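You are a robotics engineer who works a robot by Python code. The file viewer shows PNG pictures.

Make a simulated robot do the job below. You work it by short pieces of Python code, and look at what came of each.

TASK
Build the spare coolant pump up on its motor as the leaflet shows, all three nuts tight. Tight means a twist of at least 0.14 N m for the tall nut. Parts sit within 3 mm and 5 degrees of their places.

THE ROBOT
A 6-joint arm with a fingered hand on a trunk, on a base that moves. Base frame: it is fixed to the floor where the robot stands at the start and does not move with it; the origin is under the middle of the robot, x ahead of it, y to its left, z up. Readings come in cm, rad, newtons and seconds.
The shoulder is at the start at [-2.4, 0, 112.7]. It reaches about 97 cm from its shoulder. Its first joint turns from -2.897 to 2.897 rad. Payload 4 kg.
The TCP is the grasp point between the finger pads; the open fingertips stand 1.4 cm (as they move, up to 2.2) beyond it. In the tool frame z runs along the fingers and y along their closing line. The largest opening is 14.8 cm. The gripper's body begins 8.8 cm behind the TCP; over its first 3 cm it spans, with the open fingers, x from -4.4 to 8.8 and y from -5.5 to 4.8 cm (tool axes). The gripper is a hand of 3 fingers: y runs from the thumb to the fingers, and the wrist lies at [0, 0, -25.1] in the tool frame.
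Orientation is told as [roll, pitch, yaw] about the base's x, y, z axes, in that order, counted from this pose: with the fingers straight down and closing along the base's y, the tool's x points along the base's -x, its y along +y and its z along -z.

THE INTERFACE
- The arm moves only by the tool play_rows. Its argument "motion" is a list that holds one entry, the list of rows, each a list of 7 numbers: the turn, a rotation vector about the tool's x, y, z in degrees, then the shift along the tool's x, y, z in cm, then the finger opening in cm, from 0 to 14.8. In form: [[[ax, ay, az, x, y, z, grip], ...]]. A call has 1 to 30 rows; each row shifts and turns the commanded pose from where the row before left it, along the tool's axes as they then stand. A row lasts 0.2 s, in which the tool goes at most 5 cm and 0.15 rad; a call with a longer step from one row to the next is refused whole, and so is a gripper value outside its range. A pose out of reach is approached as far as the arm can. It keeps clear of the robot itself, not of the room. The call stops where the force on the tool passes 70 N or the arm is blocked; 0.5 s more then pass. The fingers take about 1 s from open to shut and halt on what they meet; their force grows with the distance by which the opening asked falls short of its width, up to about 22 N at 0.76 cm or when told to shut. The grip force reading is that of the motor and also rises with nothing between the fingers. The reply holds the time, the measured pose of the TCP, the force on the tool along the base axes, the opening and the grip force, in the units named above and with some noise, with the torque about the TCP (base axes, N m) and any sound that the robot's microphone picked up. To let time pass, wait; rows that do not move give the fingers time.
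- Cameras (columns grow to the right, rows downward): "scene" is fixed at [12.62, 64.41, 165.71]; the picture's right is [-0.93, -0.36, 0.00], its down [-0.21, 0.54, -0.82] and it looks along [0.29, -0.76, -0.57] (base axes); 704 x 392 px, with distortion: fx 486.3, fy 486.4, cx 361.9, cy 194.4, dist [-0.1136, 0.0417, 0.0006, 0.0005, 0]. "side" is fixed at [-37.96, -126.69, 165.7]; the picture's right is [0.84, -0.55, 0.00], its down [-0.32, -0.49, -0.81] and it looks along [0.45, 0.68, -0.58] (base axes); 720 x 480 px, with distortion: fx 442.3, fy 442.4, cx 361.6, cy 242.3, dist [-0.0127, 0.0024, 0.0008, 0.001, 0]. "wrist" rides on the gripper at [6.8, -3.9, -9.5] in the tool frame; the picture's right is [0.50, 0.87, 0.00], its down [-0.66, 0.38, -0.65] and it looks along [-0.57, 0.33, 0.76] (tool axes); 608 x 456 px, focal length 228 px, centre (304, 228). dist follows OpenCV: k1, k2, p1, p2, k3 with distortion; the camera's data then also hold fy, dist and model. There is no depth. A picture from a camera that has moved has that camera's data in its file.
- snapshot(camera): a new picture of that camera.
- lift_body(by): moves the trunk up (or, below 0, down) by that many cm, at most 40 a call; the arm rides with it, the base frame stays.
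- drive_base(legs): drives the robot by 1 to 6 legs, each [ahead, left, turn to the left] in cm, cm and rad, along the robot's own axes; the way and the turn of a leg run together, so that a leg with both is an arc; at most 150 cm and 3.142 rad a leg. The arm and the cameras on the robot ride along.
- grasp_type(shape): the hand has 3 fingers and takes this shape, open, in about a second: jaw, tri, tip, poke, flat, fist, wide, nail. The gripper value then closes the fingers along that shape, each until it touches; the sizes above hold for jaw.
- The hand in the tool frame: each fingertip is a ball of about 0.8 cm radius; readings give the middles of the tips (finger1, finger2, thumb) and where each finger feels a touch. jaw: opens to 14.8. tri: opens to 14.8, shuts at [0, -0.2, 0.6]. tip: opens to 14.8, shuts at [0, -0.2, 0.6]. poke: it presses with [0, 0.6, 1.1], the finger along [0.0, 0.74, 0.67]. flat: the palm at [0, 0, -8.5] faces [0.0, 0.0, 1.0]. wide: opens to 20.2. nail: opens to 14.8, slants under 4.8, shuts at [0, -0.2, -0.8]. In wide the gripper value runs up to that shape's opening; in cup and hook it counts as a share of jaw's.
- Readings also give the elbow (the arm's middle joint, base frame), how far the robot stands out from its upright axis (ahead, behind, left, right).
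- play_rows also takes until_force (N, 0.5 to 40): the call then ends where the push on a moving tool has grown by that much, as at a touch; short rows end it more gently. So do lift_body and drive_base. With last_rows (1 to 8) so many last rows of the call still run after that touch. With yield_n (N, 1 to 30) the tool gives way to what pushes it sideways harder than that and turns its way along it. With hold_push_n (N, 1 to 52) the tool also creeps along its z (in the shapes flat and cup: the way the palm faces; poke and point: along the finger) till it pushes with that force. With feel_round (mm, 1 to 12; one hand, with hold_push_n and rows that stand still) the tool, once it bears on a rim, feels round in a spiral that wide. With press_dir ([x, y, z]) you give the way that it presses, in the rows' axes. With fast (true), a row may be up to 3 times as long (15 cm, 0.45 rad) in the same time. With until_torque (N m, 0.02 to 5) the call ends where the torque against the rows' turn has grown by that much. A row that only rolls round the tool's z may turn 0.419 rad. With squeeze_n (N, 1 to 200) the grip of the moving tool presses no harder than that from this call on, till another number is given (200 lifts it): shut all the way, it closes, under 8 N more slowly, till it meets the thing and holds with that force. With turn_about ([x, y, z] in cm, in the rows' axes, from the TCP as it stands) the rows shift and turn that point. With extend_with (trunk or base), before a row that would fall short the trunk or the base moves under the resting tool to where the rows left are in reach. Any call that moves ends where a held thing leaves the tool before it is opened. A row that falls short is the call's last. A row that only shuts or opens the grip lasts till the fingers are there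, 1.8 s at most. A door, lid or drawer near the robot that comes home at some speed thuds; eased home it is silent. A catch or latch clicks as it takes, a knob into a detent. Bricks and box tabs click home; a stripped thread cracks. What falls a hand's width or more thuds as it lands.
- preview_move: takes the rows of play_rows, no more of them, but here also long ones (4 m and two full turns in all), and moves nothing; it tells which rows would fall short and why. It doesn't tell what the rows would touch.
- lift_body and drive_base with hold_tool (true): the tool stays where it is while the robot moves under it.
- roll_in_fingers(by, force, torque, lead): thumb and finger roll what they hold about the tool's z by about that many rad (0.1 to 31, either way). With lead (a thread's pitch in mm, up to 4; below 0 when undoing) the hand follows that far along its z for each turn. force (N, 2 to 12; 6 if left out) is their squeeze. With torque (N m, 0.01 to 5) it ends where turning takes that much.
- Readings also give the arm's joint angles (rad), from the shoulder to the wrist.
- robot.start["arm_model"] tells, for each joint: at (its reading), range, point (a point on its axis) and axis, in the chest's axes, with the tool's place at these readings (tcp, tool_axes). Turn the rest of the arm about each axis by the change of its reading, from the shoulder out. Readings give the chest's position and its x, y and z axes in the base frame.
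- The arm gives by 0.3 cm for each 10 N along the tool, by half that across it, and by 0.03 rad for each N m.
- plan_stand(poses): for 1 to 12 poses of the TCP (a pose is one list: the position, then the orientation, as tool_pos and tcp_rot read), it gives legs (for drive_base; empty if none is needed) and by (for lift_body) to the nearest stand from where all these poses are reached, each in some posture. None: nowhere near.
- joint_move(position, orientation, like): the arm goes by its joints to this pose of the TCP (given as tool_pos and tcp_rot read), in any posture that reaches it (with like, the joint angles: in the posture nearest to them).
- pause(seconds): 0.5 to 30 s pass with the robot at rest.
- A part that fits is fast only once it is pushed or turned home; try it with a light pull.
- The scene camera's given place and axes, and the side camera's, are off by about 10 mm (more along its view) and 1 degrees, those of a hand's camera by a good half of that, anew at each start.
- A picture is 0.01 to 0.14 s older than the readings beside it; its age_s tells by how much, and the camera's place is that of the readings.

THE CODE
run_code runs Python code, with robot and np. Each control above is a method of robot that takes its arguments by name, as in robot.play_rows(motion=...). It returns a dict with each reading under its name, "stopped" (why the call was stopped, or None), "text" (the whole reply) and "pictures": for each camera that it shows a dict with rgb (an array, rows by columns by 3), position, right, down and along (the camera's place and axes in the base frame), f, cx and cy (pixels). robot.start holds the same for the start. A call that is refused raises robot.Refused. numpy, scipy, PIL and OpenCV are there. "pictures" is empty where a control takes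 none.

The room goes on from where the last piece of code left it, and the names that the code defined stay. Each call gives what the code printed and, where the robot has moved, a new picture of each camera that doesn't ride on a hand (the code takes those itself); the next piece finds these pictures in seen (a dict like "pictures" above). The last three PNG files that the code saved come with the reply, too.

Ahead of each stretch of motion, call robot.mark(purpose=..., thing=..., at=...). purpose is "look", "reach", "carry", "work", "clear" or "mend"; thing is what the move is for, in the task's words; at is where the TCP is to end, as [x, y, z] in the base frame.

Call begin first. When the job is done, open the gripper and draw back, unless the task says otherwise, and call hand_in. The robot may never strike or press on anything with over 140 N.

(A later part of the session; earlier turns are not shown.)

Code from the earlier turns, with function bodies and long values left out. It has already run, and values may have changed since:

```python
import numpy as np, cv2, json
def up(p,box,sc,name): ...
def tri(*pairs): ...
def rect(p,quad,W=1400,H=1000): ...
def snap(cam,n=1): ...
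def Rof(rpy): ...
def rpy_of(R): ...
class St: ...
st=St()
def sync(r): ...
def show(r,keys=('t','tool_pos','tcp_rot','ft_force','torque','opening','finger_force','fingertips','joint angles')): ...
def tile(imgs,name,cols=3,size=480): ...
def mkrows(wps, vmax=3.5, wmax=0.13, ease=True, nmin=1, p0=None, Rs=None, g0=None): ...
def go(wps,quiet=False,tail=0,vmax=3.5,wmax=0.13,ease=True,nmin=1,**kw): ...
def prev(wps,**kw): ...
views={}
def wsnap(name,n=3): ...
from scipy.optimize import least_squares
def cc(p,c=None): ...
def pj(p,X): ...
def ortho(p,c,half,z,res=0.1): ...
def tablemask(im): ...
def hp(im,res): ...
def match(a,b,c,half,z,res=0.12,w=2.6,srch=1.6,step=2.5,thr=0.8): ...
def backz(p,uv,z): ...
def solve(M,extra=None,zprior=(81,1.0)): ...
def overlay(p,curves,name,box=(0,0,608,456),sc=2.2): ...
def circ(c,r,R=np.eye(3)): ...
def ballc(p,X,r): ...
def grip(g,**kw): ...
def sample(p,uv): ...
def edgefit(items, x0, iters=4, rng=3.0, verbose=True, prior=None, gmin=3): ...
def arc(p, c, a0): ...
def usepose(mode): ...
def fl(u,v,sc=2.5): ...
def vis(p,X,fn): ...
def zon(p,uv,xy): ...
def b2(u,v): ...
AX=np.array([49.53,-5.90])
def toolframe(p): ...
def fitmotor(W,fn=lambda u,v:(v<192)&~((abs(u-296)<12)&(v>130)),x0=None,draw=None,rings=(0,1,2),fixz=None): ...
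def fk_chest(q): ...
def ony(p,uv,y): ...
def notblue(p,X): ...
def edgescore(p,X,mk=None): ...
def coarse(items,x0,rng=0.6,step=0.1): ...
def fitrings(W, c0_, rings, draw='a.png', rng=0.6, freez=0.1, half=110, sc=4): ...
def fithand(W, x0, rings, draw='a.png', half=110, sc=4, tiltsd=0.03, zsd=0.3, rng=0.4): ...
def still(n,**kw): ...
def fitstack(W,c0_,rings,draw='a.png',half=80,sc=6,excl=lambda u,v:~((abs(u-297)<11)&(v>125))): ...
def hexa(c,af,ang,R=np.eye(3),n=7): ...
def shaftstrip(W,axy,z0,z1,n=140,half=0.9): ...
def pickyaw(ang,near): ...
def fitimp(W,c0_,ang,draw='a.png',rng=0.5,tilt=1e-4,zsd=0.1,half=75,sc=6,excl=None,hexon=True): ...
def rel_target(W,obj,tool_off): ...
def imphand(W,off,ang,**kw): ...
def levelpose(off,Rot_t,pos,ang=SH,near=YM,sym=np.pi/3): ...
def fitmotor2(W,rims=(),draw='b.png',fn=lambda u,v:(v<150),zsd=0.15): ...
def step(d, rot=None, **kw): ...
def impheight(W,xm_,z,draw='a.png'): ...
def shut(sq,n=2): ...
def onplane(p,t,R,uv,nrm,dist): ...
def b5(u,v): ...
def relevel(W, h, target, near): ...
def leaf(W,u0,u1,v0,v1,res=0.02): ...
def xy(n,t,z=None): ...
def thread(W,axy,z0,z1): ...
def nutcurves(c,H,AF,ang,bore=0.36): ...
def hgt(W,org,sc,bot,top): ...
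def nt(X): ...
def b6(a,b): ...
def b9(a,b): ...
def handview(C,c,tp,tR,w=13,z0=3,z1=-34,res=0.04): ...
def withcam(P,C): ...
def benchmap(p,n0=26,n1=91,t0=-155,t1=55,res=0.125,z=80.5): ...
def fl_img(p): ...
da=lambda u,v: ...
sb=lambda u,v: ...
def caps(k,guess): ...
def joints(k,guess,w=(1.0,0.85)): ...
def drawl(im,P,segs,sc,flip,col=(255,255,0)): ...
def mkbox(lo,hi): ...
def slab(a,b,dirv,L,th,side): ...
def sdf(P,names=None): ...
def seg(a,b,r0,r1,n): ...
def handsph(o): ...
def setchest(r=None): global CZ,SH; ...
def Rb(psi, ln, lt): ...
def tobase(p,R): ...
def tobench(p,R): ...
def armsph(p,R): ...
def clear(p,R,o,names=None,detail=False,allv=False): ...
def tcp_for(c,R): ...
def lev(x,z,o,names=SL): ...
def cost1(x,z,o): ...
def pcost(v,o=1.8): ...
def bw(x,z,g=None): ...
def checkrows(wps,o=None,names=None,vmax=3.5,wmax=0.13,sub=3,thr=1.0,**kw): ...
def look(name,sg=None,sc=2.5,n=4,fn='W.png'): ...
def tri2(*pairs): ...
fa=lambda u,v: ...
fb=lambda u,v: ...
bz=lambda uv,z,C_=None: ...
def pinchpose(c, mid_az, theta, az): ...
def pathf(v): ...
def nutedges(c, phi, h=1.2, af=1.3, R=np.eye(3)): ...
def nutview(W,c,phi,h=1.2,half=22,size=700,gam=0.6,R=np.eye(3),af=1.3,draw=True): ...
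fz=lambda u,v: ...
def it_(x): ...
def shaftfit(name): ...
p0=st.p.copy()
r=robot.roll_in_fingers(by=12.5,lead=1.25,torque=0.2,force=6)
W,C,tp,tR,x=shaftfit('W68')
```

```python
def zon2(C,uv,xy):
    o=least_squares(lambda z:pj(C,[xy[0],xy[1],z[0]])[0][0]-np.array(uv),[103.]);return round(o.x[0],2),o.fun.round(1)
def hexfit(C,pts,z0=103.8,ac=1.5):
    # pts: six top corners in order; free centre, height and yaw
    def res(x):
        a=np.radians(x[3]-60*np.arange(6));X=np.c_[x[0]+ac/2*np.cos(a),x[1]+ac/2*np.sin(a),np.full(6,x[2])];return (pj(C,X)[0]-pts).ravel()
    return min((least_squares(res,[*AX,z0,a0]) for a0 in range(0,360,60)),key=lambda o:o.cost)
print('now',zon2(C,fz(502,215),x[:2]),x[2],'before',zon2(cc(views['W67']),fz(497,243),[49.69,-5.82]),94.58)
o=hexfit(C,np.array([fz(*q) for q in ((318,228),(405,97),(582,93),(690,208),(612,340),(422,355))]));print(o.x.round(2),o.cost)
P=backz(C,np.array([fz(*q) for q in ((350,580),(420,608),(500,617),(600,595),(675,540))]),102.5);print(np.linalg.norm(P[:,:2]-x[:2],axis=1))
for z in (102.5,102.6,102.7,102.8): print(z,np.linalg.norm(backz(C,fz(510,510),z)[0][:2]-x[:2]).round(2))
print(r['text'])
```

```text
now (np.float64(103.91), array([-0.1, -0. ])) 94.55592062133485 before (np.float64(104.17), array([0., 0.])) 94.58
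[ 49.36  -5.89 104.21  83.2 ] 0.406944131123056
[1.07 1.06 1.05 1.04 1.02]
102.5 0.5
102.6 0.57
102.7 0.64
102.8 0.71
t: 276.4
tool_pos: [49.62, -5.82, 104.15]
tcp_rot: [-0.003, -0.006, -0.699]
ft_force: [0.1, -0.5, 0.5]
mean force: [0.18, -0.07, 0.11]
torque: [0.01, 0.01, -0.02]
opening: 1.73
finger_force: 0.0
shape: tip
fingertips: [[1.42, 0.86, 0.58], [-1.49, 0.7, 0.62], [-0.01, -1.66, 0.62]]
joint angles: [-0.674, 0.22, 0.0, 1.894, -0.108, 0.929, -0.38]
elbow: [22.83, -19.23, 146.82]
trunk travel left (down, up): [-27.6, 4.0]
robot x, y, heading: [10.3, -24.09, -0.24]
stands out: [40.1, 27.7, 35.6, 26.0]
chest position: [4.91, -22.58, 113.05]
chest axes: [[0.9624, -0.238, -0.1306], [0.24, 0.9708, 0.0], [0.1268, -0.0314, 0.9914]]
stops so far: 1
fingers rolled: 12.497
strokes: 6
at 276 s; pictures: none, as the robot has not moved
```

```python
r=robot.play_rows(motion=[[[0,0,0,0,0,-0.2,1.7]]]);sync(r)
r=robot.roll_in_fingers(by=25,lead=1.25,torque=0.22,force=8);sync(r);show(r);st.grip=r['opening']
W,C,tp,tR,x=shaftfit('W69')
```

```text
stopped: None | t=341.3 tool_pos=[49.72, -5.54, 103.86] tcp_rot=[-0.006, -0.008, -1.785] ft_force=[-0.6, 1.9, 0.5] torque=[0.04, 0.03, 0.01] opening=1.46 finger_force=0.0 fingertips=[[1.06, 0.12, 0.32], [-1.24, 1.18, 0.57], [-0.11, -1.34, 0.57]] joint angles=[-0.677, 0.23, 0.0, 1.887, -0.105, 0.932, 0.709]
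    ['mean force: [0.53, 2.55, 0.47]', 'touch: [[0.37, 0.27, 0.31], -, [-0.33, -0.71, 0.51]]', 'stops so far: 1', 'fingers rolled: 13.648', 'strokes: 8']
fit [49.565, -5.941, 94.515] n 33 med 0.252
axis [49.57 -5.94 94.52] nut bottom [ 49.59  -5.61 102.37] d [-0.03 -0.33] h over flange 7.86
at 341 s; pictures: scene, side, a.png
```

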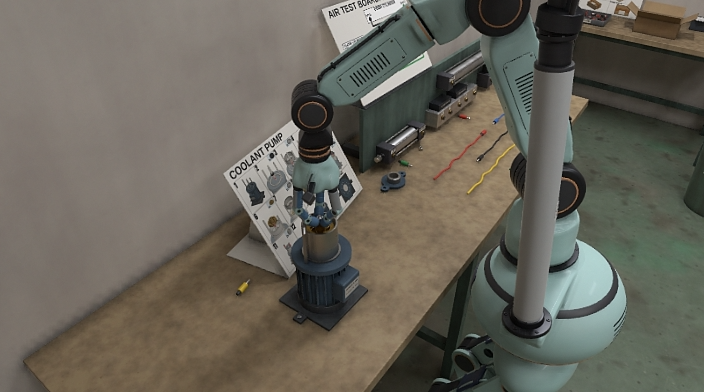

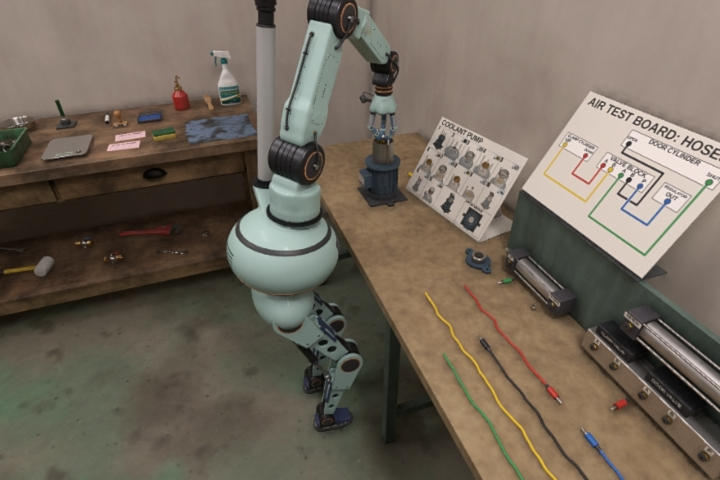

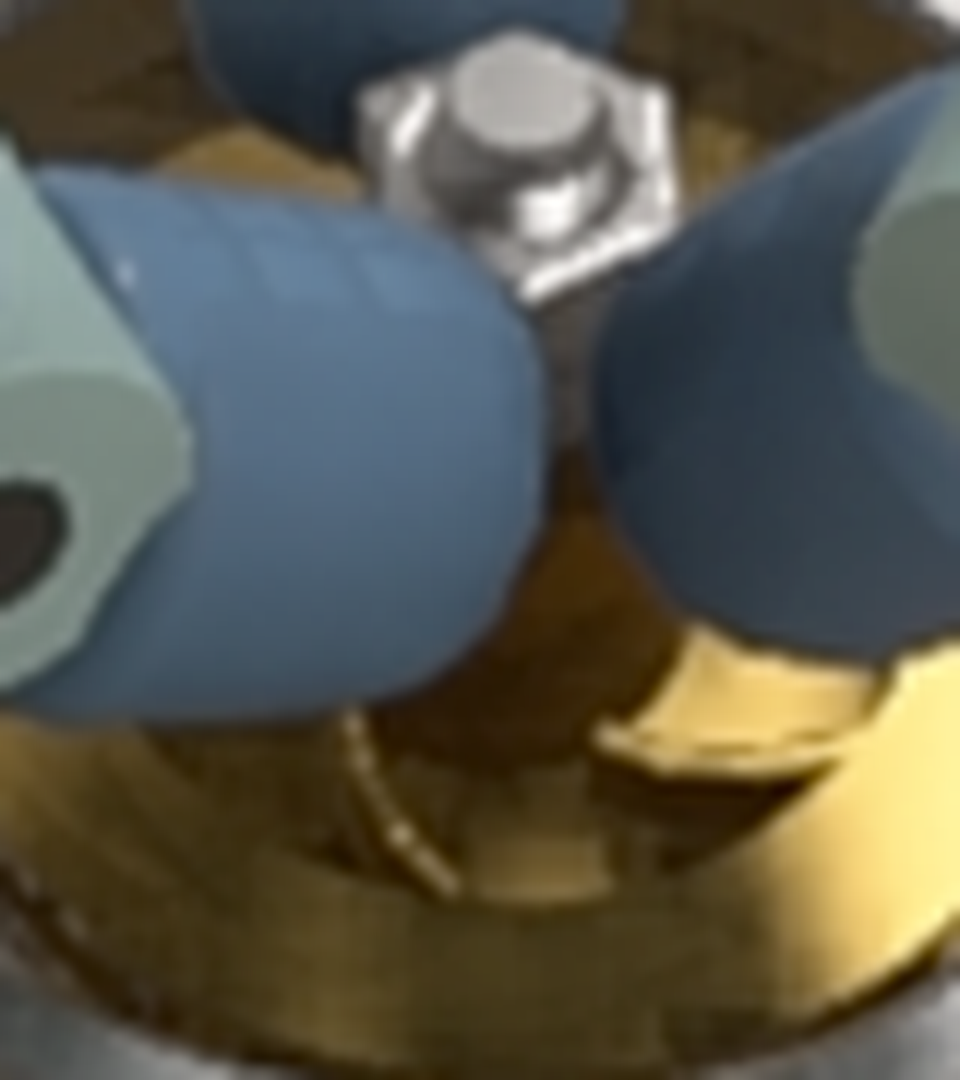

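```python
print(r['text']);print({k:v for k,v in r.items() if k not in('pictures','text')})
W=look('W69',n=6)
```

```text
t: 341.3
tool_pos: [49.72, -5.54, 103.86]
tcp_rot: [-0.006, -0.008, -1.785]
ft_force: [-0.6, 1.9, 0.5]
mean force: [0.53, 2.55, 0.47]
torque: [0.04, 0.03, 0.01]
opening: 1.46
finger_force: 0.0
shape: tip
fingertips: [[1.06, 0.12, 0.32], [-1.24, 1.18, 0.57], [-0.11, -1.34, 0.57]]
touch: [[0.37, 0.27, 0.31], -, [-0.33, -0.71, 0.51]]
joint angles: [-0.677, 0.23, 0.0, 1.887, -0.105, 0.932, 0.709]
elbow: [23.32, -19.17, 146.47]
trunk travel left (down, up): [-27.6, 4.0]
robot x, y, heading: [10.3, -24.08, -0.24]
stands out: [40.0, 27.7, 36.7, 26.0]
chest position: [4.9, -22.56, 113.05]
chest axes: [[0.9625, -0.238, -0.1306], [0.24, 0.9708, -0.0002], [0.1268, -0.0312, 0.9914]]
stops so far: 1
fingers rolled: 13.648
strokes: 8
{'stopped': None, 't': 341.3, 'tool_pos': [49.72, -5.54, 103.86], 'tcp_rot': [-0.006, -0.008, -1.785], 'ft_force': [-0.6, 1.9, 0.5], 'mean force': [0.53, 2.55, 0.47], 'torque': [0.04, 0.03, 0.01], 'opening': 1.46, 'finger_force': 0.0, 'shape': 'tip', 'fingertips': [[1.06, 0.12, 0.32], [-1.24, 1.18, 0.57], [-0.11, -1.34, 0.57]], 'touch': [[0.37, 0.27, 0.31], None, [-0.33, -0.71, 0.51]], 'joint angles': [-0.677, 0.23, 0.0, 1.887, -0.105, 0.932, 0.709], 'elbow': [23.32, -19.17, 146.47], 'trunk travel left (down, up)': [-27.6, 4.0], 'robot x, y, heading': [10.3, -24.08, -0.24], 'stands out': [40.0, 27.7, 36.7, 26.0], 'chest position': [4.9, -22.56, 113.05], 'chest axes': [[0.9625, -0.238, -0.1306], [0.24, 0.9708, -0.0002], [0.1268, -0.0312, 0.9914]], 'stops so far': 1, 'fingers rolled': 13.648, 'strokes': 8}
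at 341 s; pictures: W.png
```

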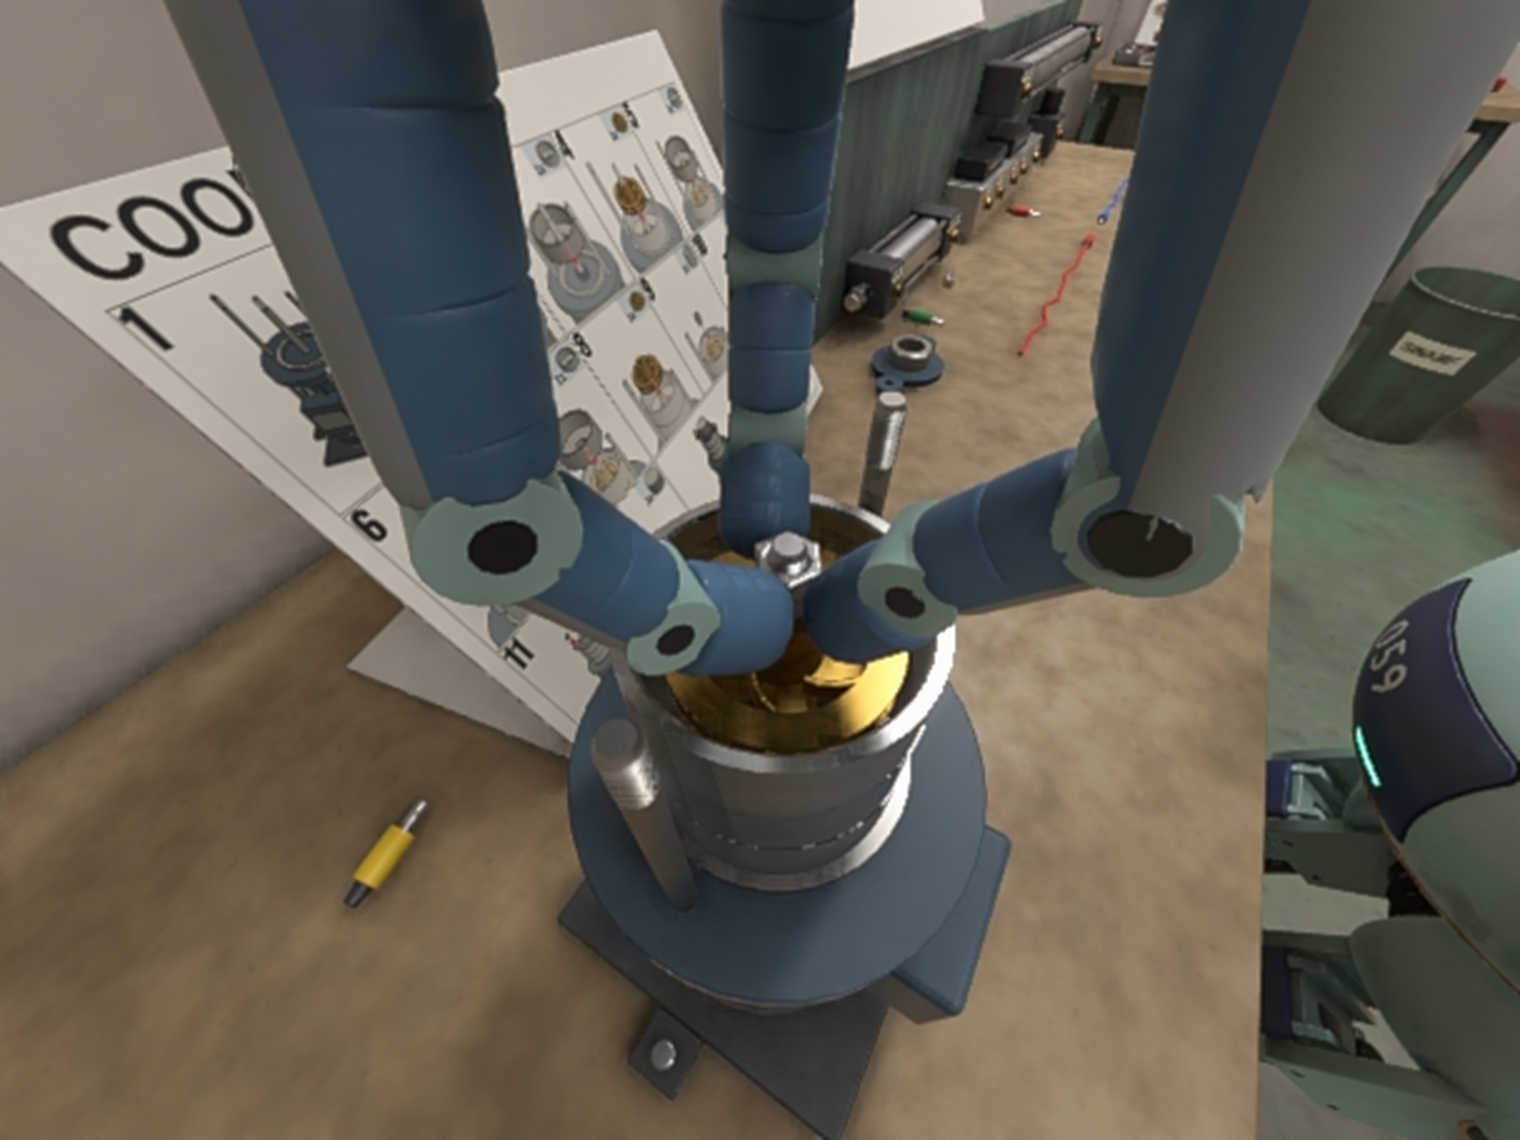

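```python
C=cc(W);tp,tR=toolframe(W)
x=fitmotor2(W,draw='b.png',fn=lambda u,v:(v<170));print(x,tp)
print('nut top',zon2(C,fz(527,165),x[:2]),'shaft tip',zon2(C,fz(522,92),x[:2]))
for z in (103.6,103.7,103.8):
    P=backz(C,np.array([fz(*q) for q in ((358,92),(668,85),(682,232),(527,308))]),z);print(z,P.round(2).tolist(),np.linalg.norm(P[:,:2]-x[:2],axis=1).round(2),np.degrees(np.arctan2(*(P[:,:2]-x[:2]).T[::-1])).round(0)%60)
```

```text
fit [49.564, -5.935, 94.576] n 39 med 0.314
[49.56 -5.93 94.58] [ 49.58  -5.64 103.87]
nut top (np.float64(103.68), array([0.2, 0. ])) shaft tip (np.float64(104.12), array([-0.6, -0. ]))
103.6 [[50.39, -6.19, 103.6], [49.11, -6.65, 103.6], [48.85, -5.84, 103.6], [49.35, -5.25, 103.6]] [0.86 0.85 0.72 0.72] [43. 58. 53. 47.]
103.7 [[50.36, -6.1, 103.7], [49.09, -6.55, 103.7], [48.84, -5.76, 103.7], [49.33, -5.17, 103.7]] [0.81 0.78 0.75 0.8 ] [48. 53. 46. 47.]
103.8 [[50.33, -6.01, 103.8], [49.08, -6.46, 103.8], [48.82, -5.67, 103.8], [49.32, -5.09, 103.8]] [0.77 0.71 0.79 0.88] [55. 47. 40. 46.]
at 341 s; pictures: b.png
```

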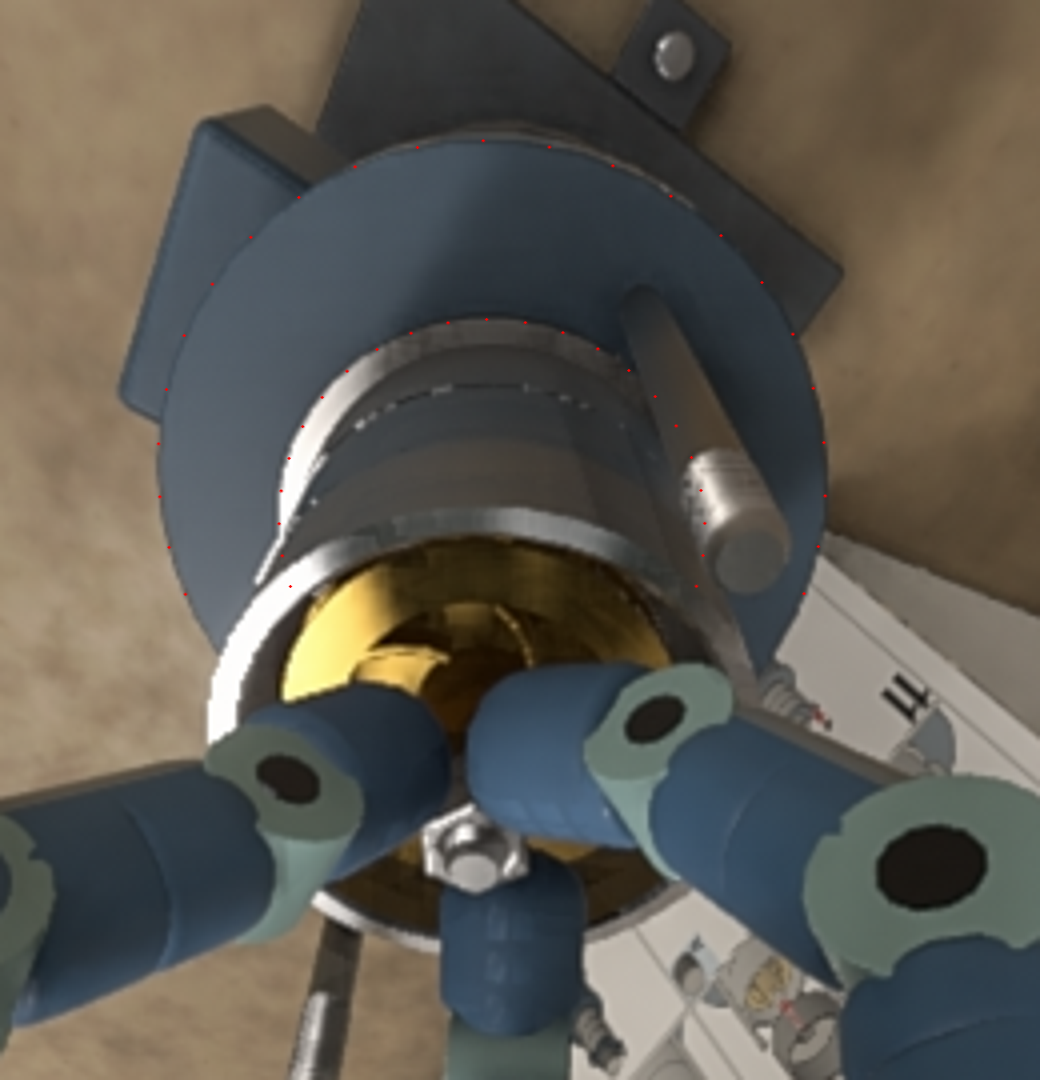

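```python
tgt=st.p+np.array([x[0]-tp[0],x[1]-tp[1],0.2])
r=go([(st.p+[0,-0.1,0.05],None,2.3),(tgt,np.radians(-73),2.3)],wmax=0.13,tail=1)
W=wsnap('W70',6);usepose('pic');C=cc(W);tp,tR=toolframe(W);x=fitmotor2(W,draw=None,fn=lambda u,v:(v<170));print(x,tp)
F=np.ascontiguousarray((255*(W['rgb'][::-1,::-1]/255.)**.8).astype(np.uint8));up(F,(272,210,352,300),12,'a.png')
```

```text
stopped: None | t=343.2 tool_pos=[49.47, -5.72, 103.92] tcp_rot=[-0.001, 0.002, -1.278] ft_force=[1.6, 1.2, 0.3] torque=[0.01, 0.03, -0.01] opening=2.12 finger_force=0.1 fingertips=[[1.35, 0.36, 0.41], [-1.44, 1.12, 0.55], [0.01, -1.6, 0.35]] joint angles=[-0.672, 0.22, 0.0, 1.895, -0.098, 0.925, 0.19]
    ['touch: [[0.64, -0.07, 0.41], -, -]', "joints allow a turn about the tool's z of: [2.793, -3.142]", 'stops so far: 1']
fit [49.563, -5.908, 94.6] n 41 med 0.132
[49.56 -5.91 94.6 ] [ 49.57  -5.87 104.02]
at 343 s; pictures: scene, side, a.png
```

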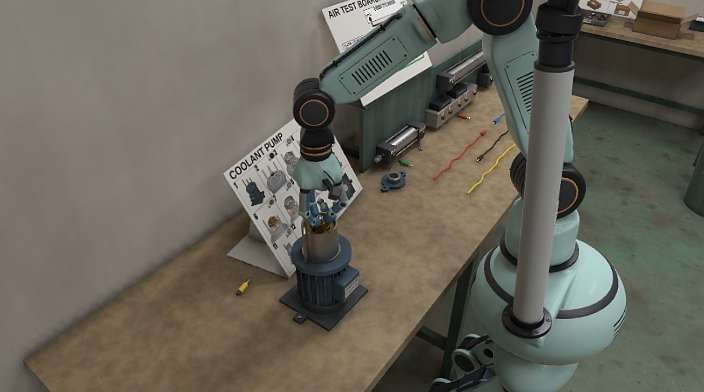

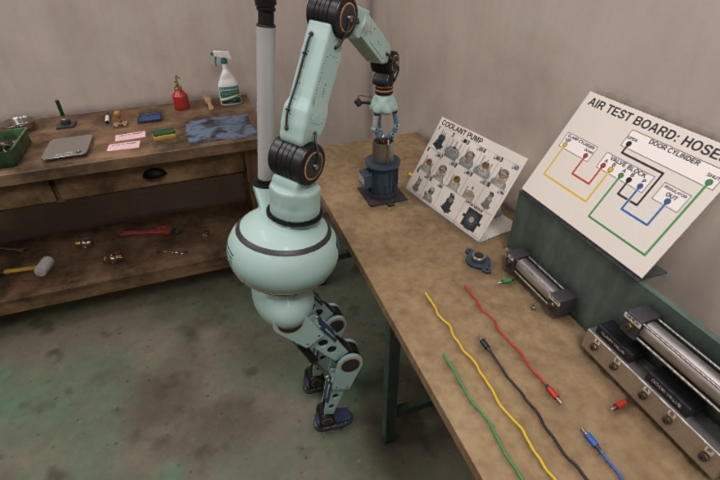

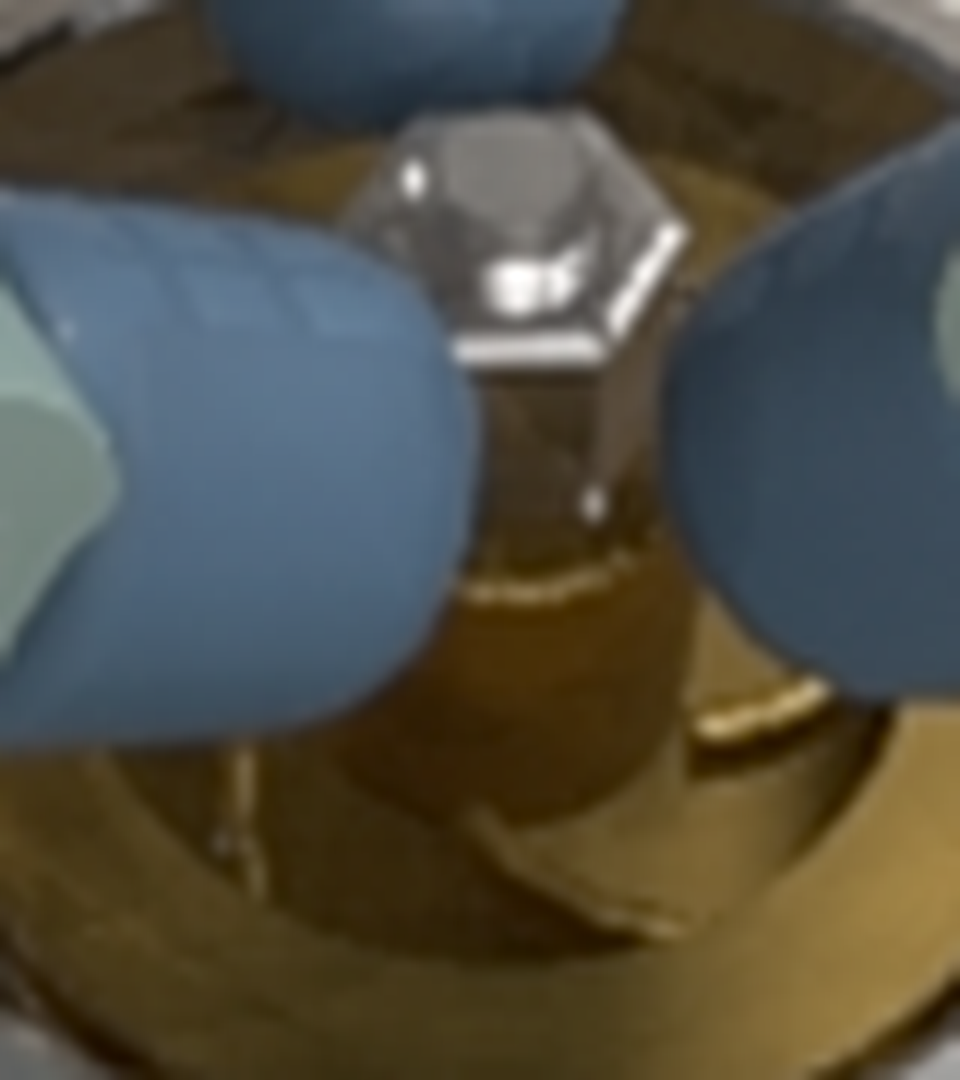

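```python
r=robot.roll_in_fingers(by=4,lead=1.25,torque=0.2,force=10);sync(r);show(r);st.grip=r['opening']
W=wsnap('W71',6);usepose('pic');C=cc(W);tp,tR=toolframe(W);x=fitmotor2(W,draw=None,fn=lambda u,v:(v<170));print(x,tp)
F=np.ascontiguousarray((255*(W['rgb'][::-1,::-1]/255.)**.8).astype(np.uint8));up(F,(272,210,352,300),12,'a.png')
```

```text
stopped: None | t=361.3 tool_pos=[49.49, -5.72, 103.9] tcp_rot=[-0.005, 0.0, -2.112] ft_force=[-0.1, 0.6, 0.7] torque=[0.02, 0.0, 0.0] opening=1.91 finger_force=0.1 fingertips=[[1.39, 0.35, 0.5], [-1.34, 1.34, 0.53], [0.04, -1.72, 0.64]] joint angles=[-0.67, 0.223, 0.0, 1.892, -0.098, 0.929, 1.023]
    ['mean force: [1.06, 1.43, 0.01]', 'stops so far: 1', 'fingers rolled: 3.997', 'strokes: 3']
fit [49.562, -5.965, 94.436] n 36 med 0.231
[49.56 -5.96 94.44] [ 49.53  -5.91 103.94]
at 361 s; pictures: scene, side, a.png
```

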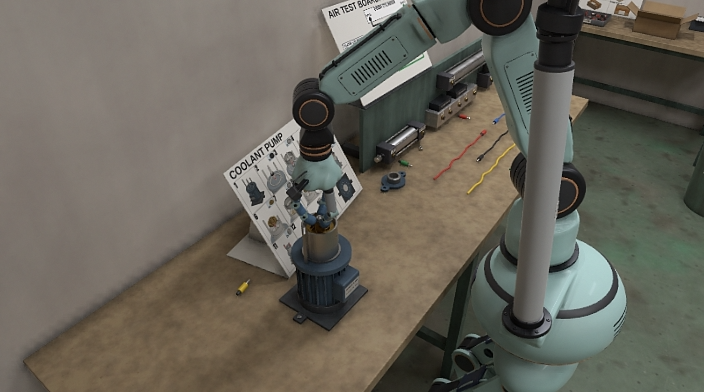

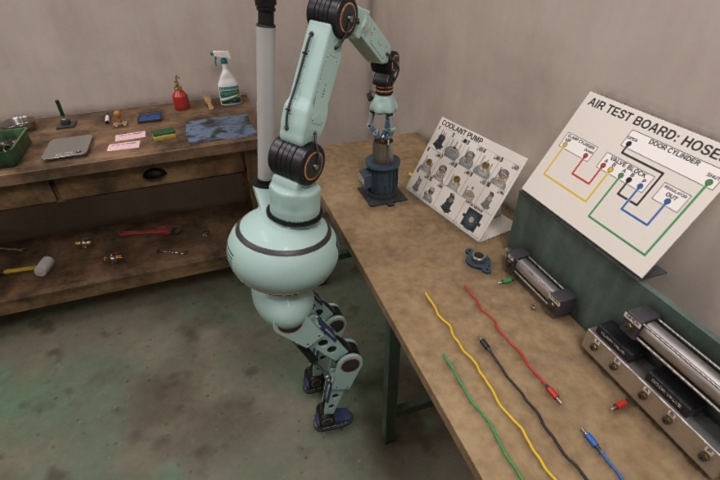

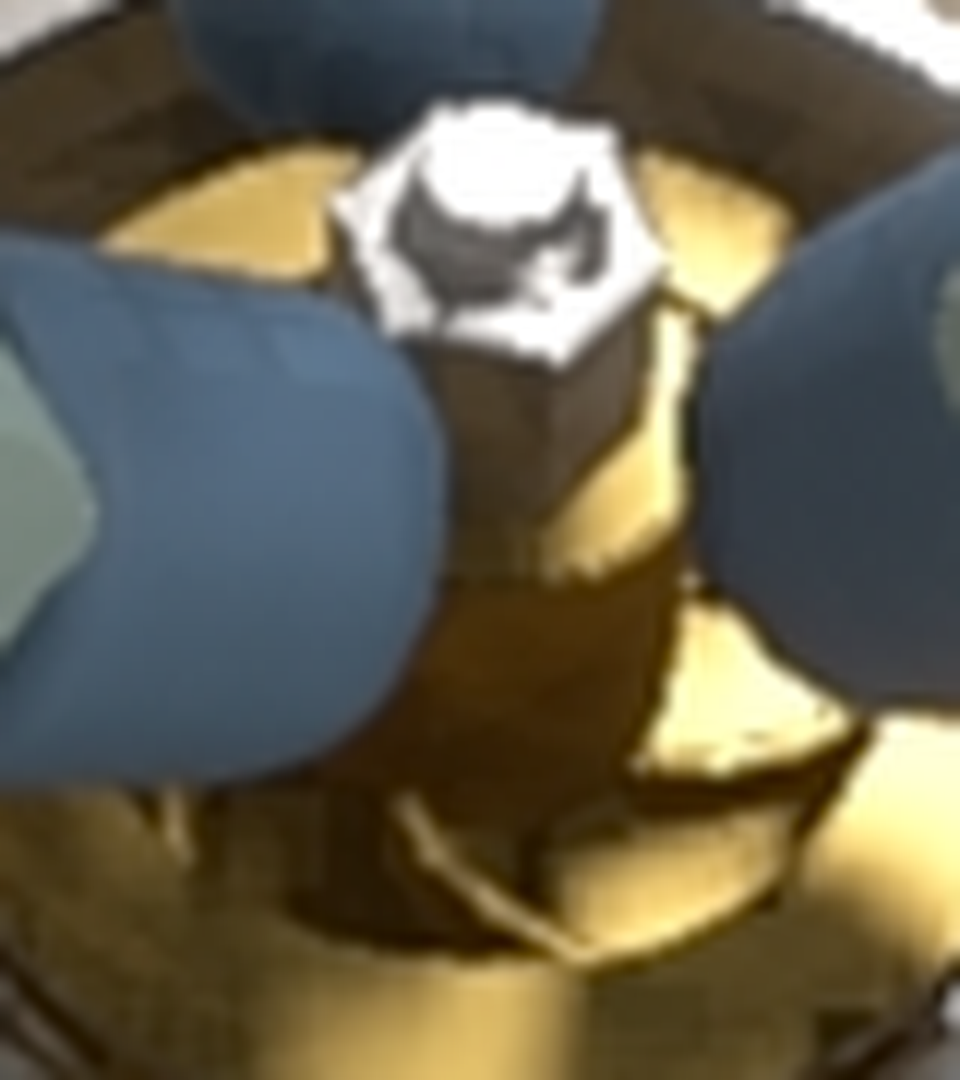

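```python
def tq(n=8):
    a=[robot.snapshot(camera='wrist') for i in range(n)]
    if 'torque' not in a[0]: return None
    return np.mean([q['torque'] for q in a],0).round(3),np.mean([q['ft_force'] for q in a],0).round(2)
print(tq())
for z in (103.6,):
    P=backz(C,np.array([fz(*q) for q in ((330,200),(440,100),(612,128),(668,262),(555,368),(385,335))]),x[2]+9.1);print(np.linalg.norm(P[:,:2]-x[:2],axis=1).round(2),np.degrees(np.arctan2(*(P[:,:2]-x[:2]).T[::-1])).round(0)%60)
r=shut(200,3);print(tq())
```

```text
None
[0.71 0.81 0.82 0.75 0.75 0.7 ] [43. 44. 48. 48. 48. 49.]
stopped: None | t=362.7 tool_pos=[49.61, -5.75, 103.98] tcp_rot=[-0.002, 0.0, -2.112] ft_force=[1.4, 0.6, 0.4] torque=[-0.01, -0.13, -0.04] opening=1.1 finger_force=22.3 fingertips=[[0.98, 0.51, 0.43], [-1.08, 0.57, 0.61], [-0.03, -1.13, 0.49]] joint angles=[-0.672, 0.223, 0.0, 1.894, -0.099, 0.925, 1.026]
    ['mean force: [0.82, -0.15, 0.08]', 'touch: [[0.85, 0.35, 0.95], [-0.78, 0.6, 1.15], [-0.08, -0.7, 0.49]]', "joints allow a turn about the tool's z of: [1.92, -4.014]", 'stops so far: 1']
None
at 363 s; pictures: scene, side
```

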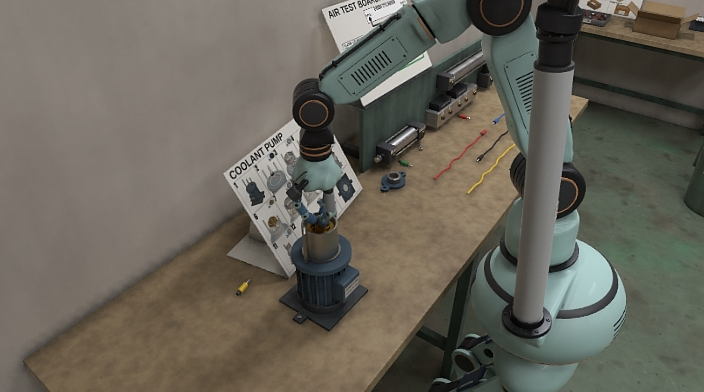

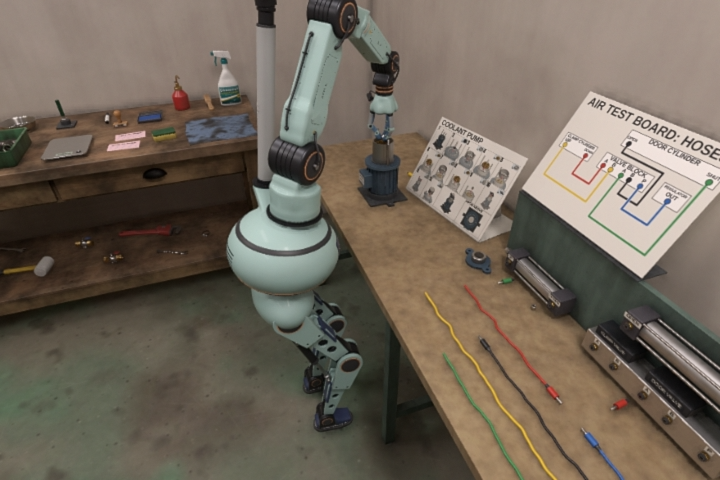

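```python
r=robot.play_rows(motion=[[[0,0,0,0,0,-0.15,0],[0,0,0,0,0,-0.12,0],[0,0,0,0,0,0,0],[0,0,0,0,0,0,0]]]);sync(r);show(r)
r=robot.play_rows(motion=[[[0,0,2.5,0,0,0,0]]*6],until_torque=0.19);sync(r);show(r);st.grip=0
W=wsnap('W72',6);usepose('pic');C=cc(W);tp,tR=toolframe(W)
F=np.ascontiguousarray((255*(W['rgb'][::-1,::-1]/255.)**.8).astype(np.uint8));up(F,(272,210,352,300),12,'a.png')
```

```text
stopped: None | t=363.6 tool_pos=[49.58, -5.72, 103.99] tcp_rot=[-0.005, -0.004, -2.113] ft_force=[1.2, -1.8, -5.2] torque=[-0.07, 0.02, -0.11] opening=1.07 finger_force=21.6 fingertips=[[0.98, 0.51, 0.43], [-1.11, 0.71, 0.59], [-0.03, -1.13, 0.49]] joint angles=[-0.674, 0.223, 0.0, 1.892, -0.101, 0.93, 1.03]
    ['mean force: [1.37, -1.88, -6.26]', 'touch: [[0.66, 0.32, 0.52], [-0.8, 0.81, 1.05], [-0.15, -0.59, 0.5]]', "joints allow a turn about the tool's z of: [1.92, -4.014]", 'stops so far: 1']
stopped: None | t=365.2 tool_pos=[49.52, -5.8, 103.99] tcp_rot=[-0.009, -0.006, -2.375] ft_force=[-0.2, -2.6, -7.1] torque=[0.0, 0.01, 0.02] opening=1.05 finger_force=21.8 fingertips=[[1.09, 0.42, 0.5], [-0.9, 0.87, 0.46], [-0.03, -1.13, 0.49]] joint angles=[-0.67, 0.225, 0.0, 1.888, -0.094, 0.937, 1.285]
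    ['touch: [[0.78, 0.16, 0.47], [-0.43, 0.54, 0.57], [0.01, -0.61, 0.43]]', "joints allow a turn about the tool's z of: [1.745, -4.189]", 'stops so far: 1']
at 365 s; pictures: scene, side, a.png
```

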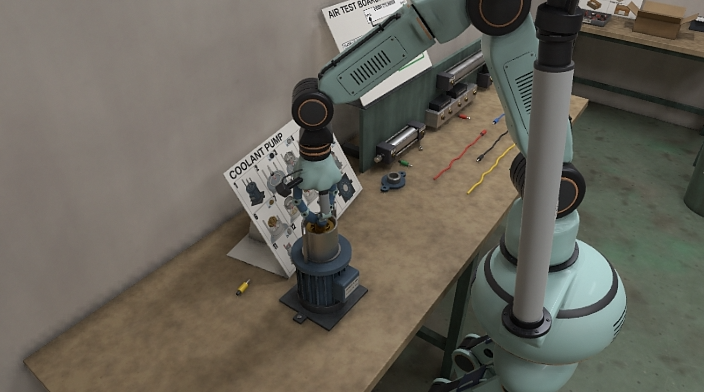

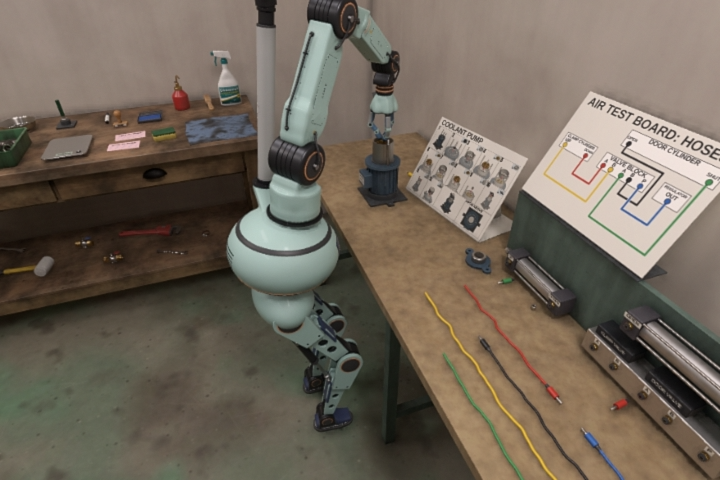

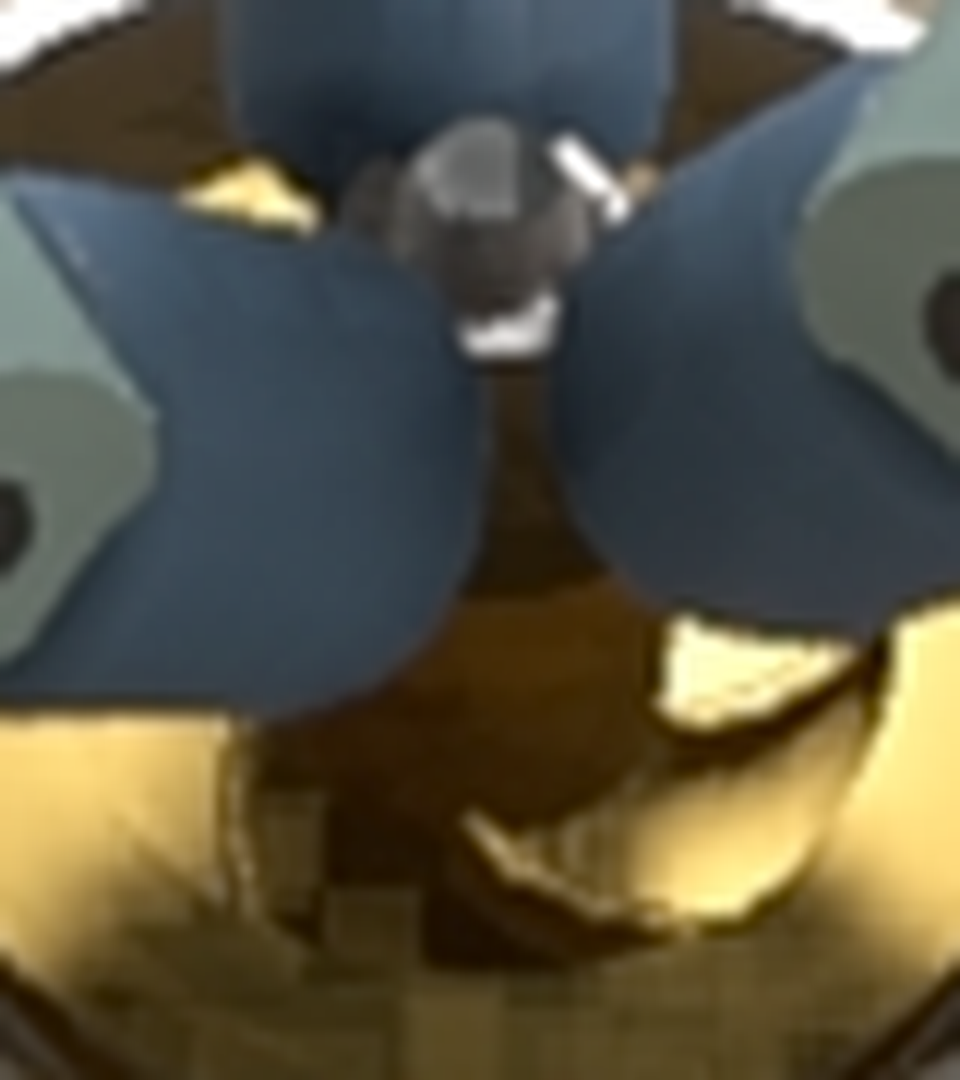

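```python
r=robot.play_rows(motion=[[[0,0,2.5,0,0,0,0]]*12],until_torque=0.18);sync(r);show(r)
W=wsnap('W73',6);usepose('pic');C=cc(W);tp,tR=toolframe(W)
F=np.ascontiguousarray((255*(W['rgb'][::-1,::-1]/255.)**.8).astype(np.uint8));up(F,(272,210,352,300),12,'a.png')
```

```text
stopped: None | t=369.7 tool_pos=[49.73, -5.75, 104.13] tcp_rot=[-0.002, -0.007, -2.892] ft_force=[1.8, -3.1, -4.6] torque=[0.01, 0.02, 0.09] opening=1.04 finger_force=22.2 fingertips=[[0.82, 0.8, 0.51], [-1.2, 0.43, 0.51], [-0.03, -1.13, 0.49]] joint angles=[-0.672, 0.223, 0.0, 1.887, -0.099, 0.937, 1.805]
    ['touch: [[0.45, 0.42, 0.5], [-0.71, 0.05, 0.56], [0.04, -0.54, 0.48]]', "joints allow a turn about the tool's z of: [1.222, -4.712]", 'stops so far: 1']
at 370 s; pictures: scene, side, a.png
```

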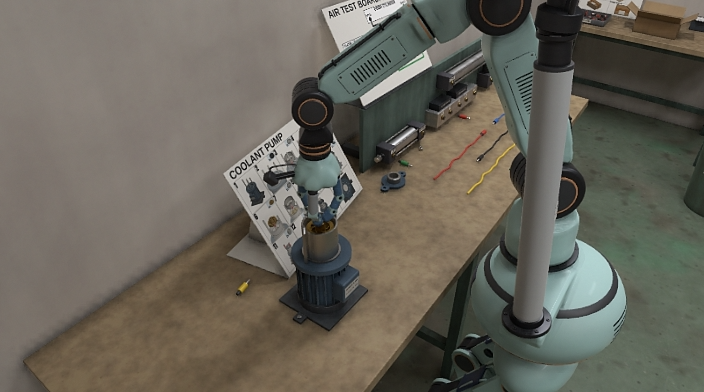

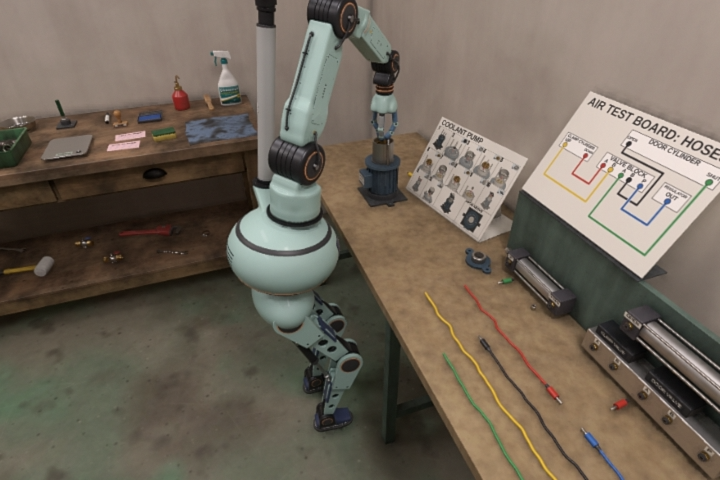

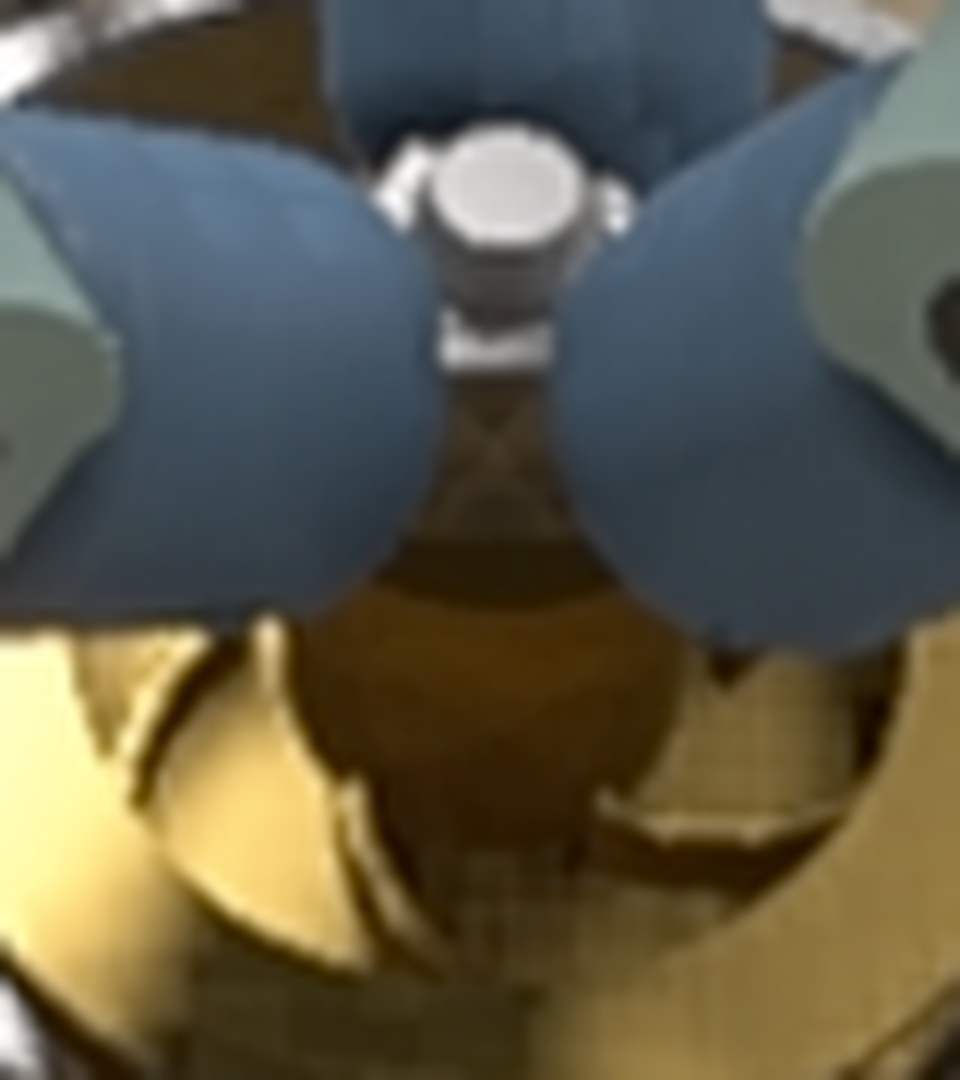

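```python
r=robot.play_rows(motion=[[[0,0,2.5,0,0,0,0]]*10],until_torque=0.12);sync(r);show(r)
W=wsnap('W74',6);usepose('pic');C=cc(W);tp,tR=toolframe(W)
F=np.ascontiguousarray((255*(W['rgb'][::-1,::-1]/255.)**.8).astype(np.uint8));up(F,(272,210,352,300),12,'a.png')
```

```text
stopped: None | t=372.3 tool_pos=[49.51, -5.62, 104.09] tcp_rot=[-0.002, -0.008, 2.951] ft_force=[-1.9, 1.7, -1.6] torque=[0.04, -0.01, 0.13] opening=1.04 finger_force=21.7 fingertips=[[1.28, 0.11, 0.47], [-0.8, 0.83, 0.44], [-0.03, -1.13, 0.49]] joint angles=[-0.67, 0.22, 0.0, 1.89, -0.093, 0.935, 2.239]
    ['touch: [[0.67, 0.08, 0.46], [-0.53, 0.41, 0.49], [0.19, -0.7, 0.48]]', "joints allow a turn about the tool's z of: [0.698, -5.236]", 'stops so far: 1']
at 372 s; pictures: scene, side, a.png
```

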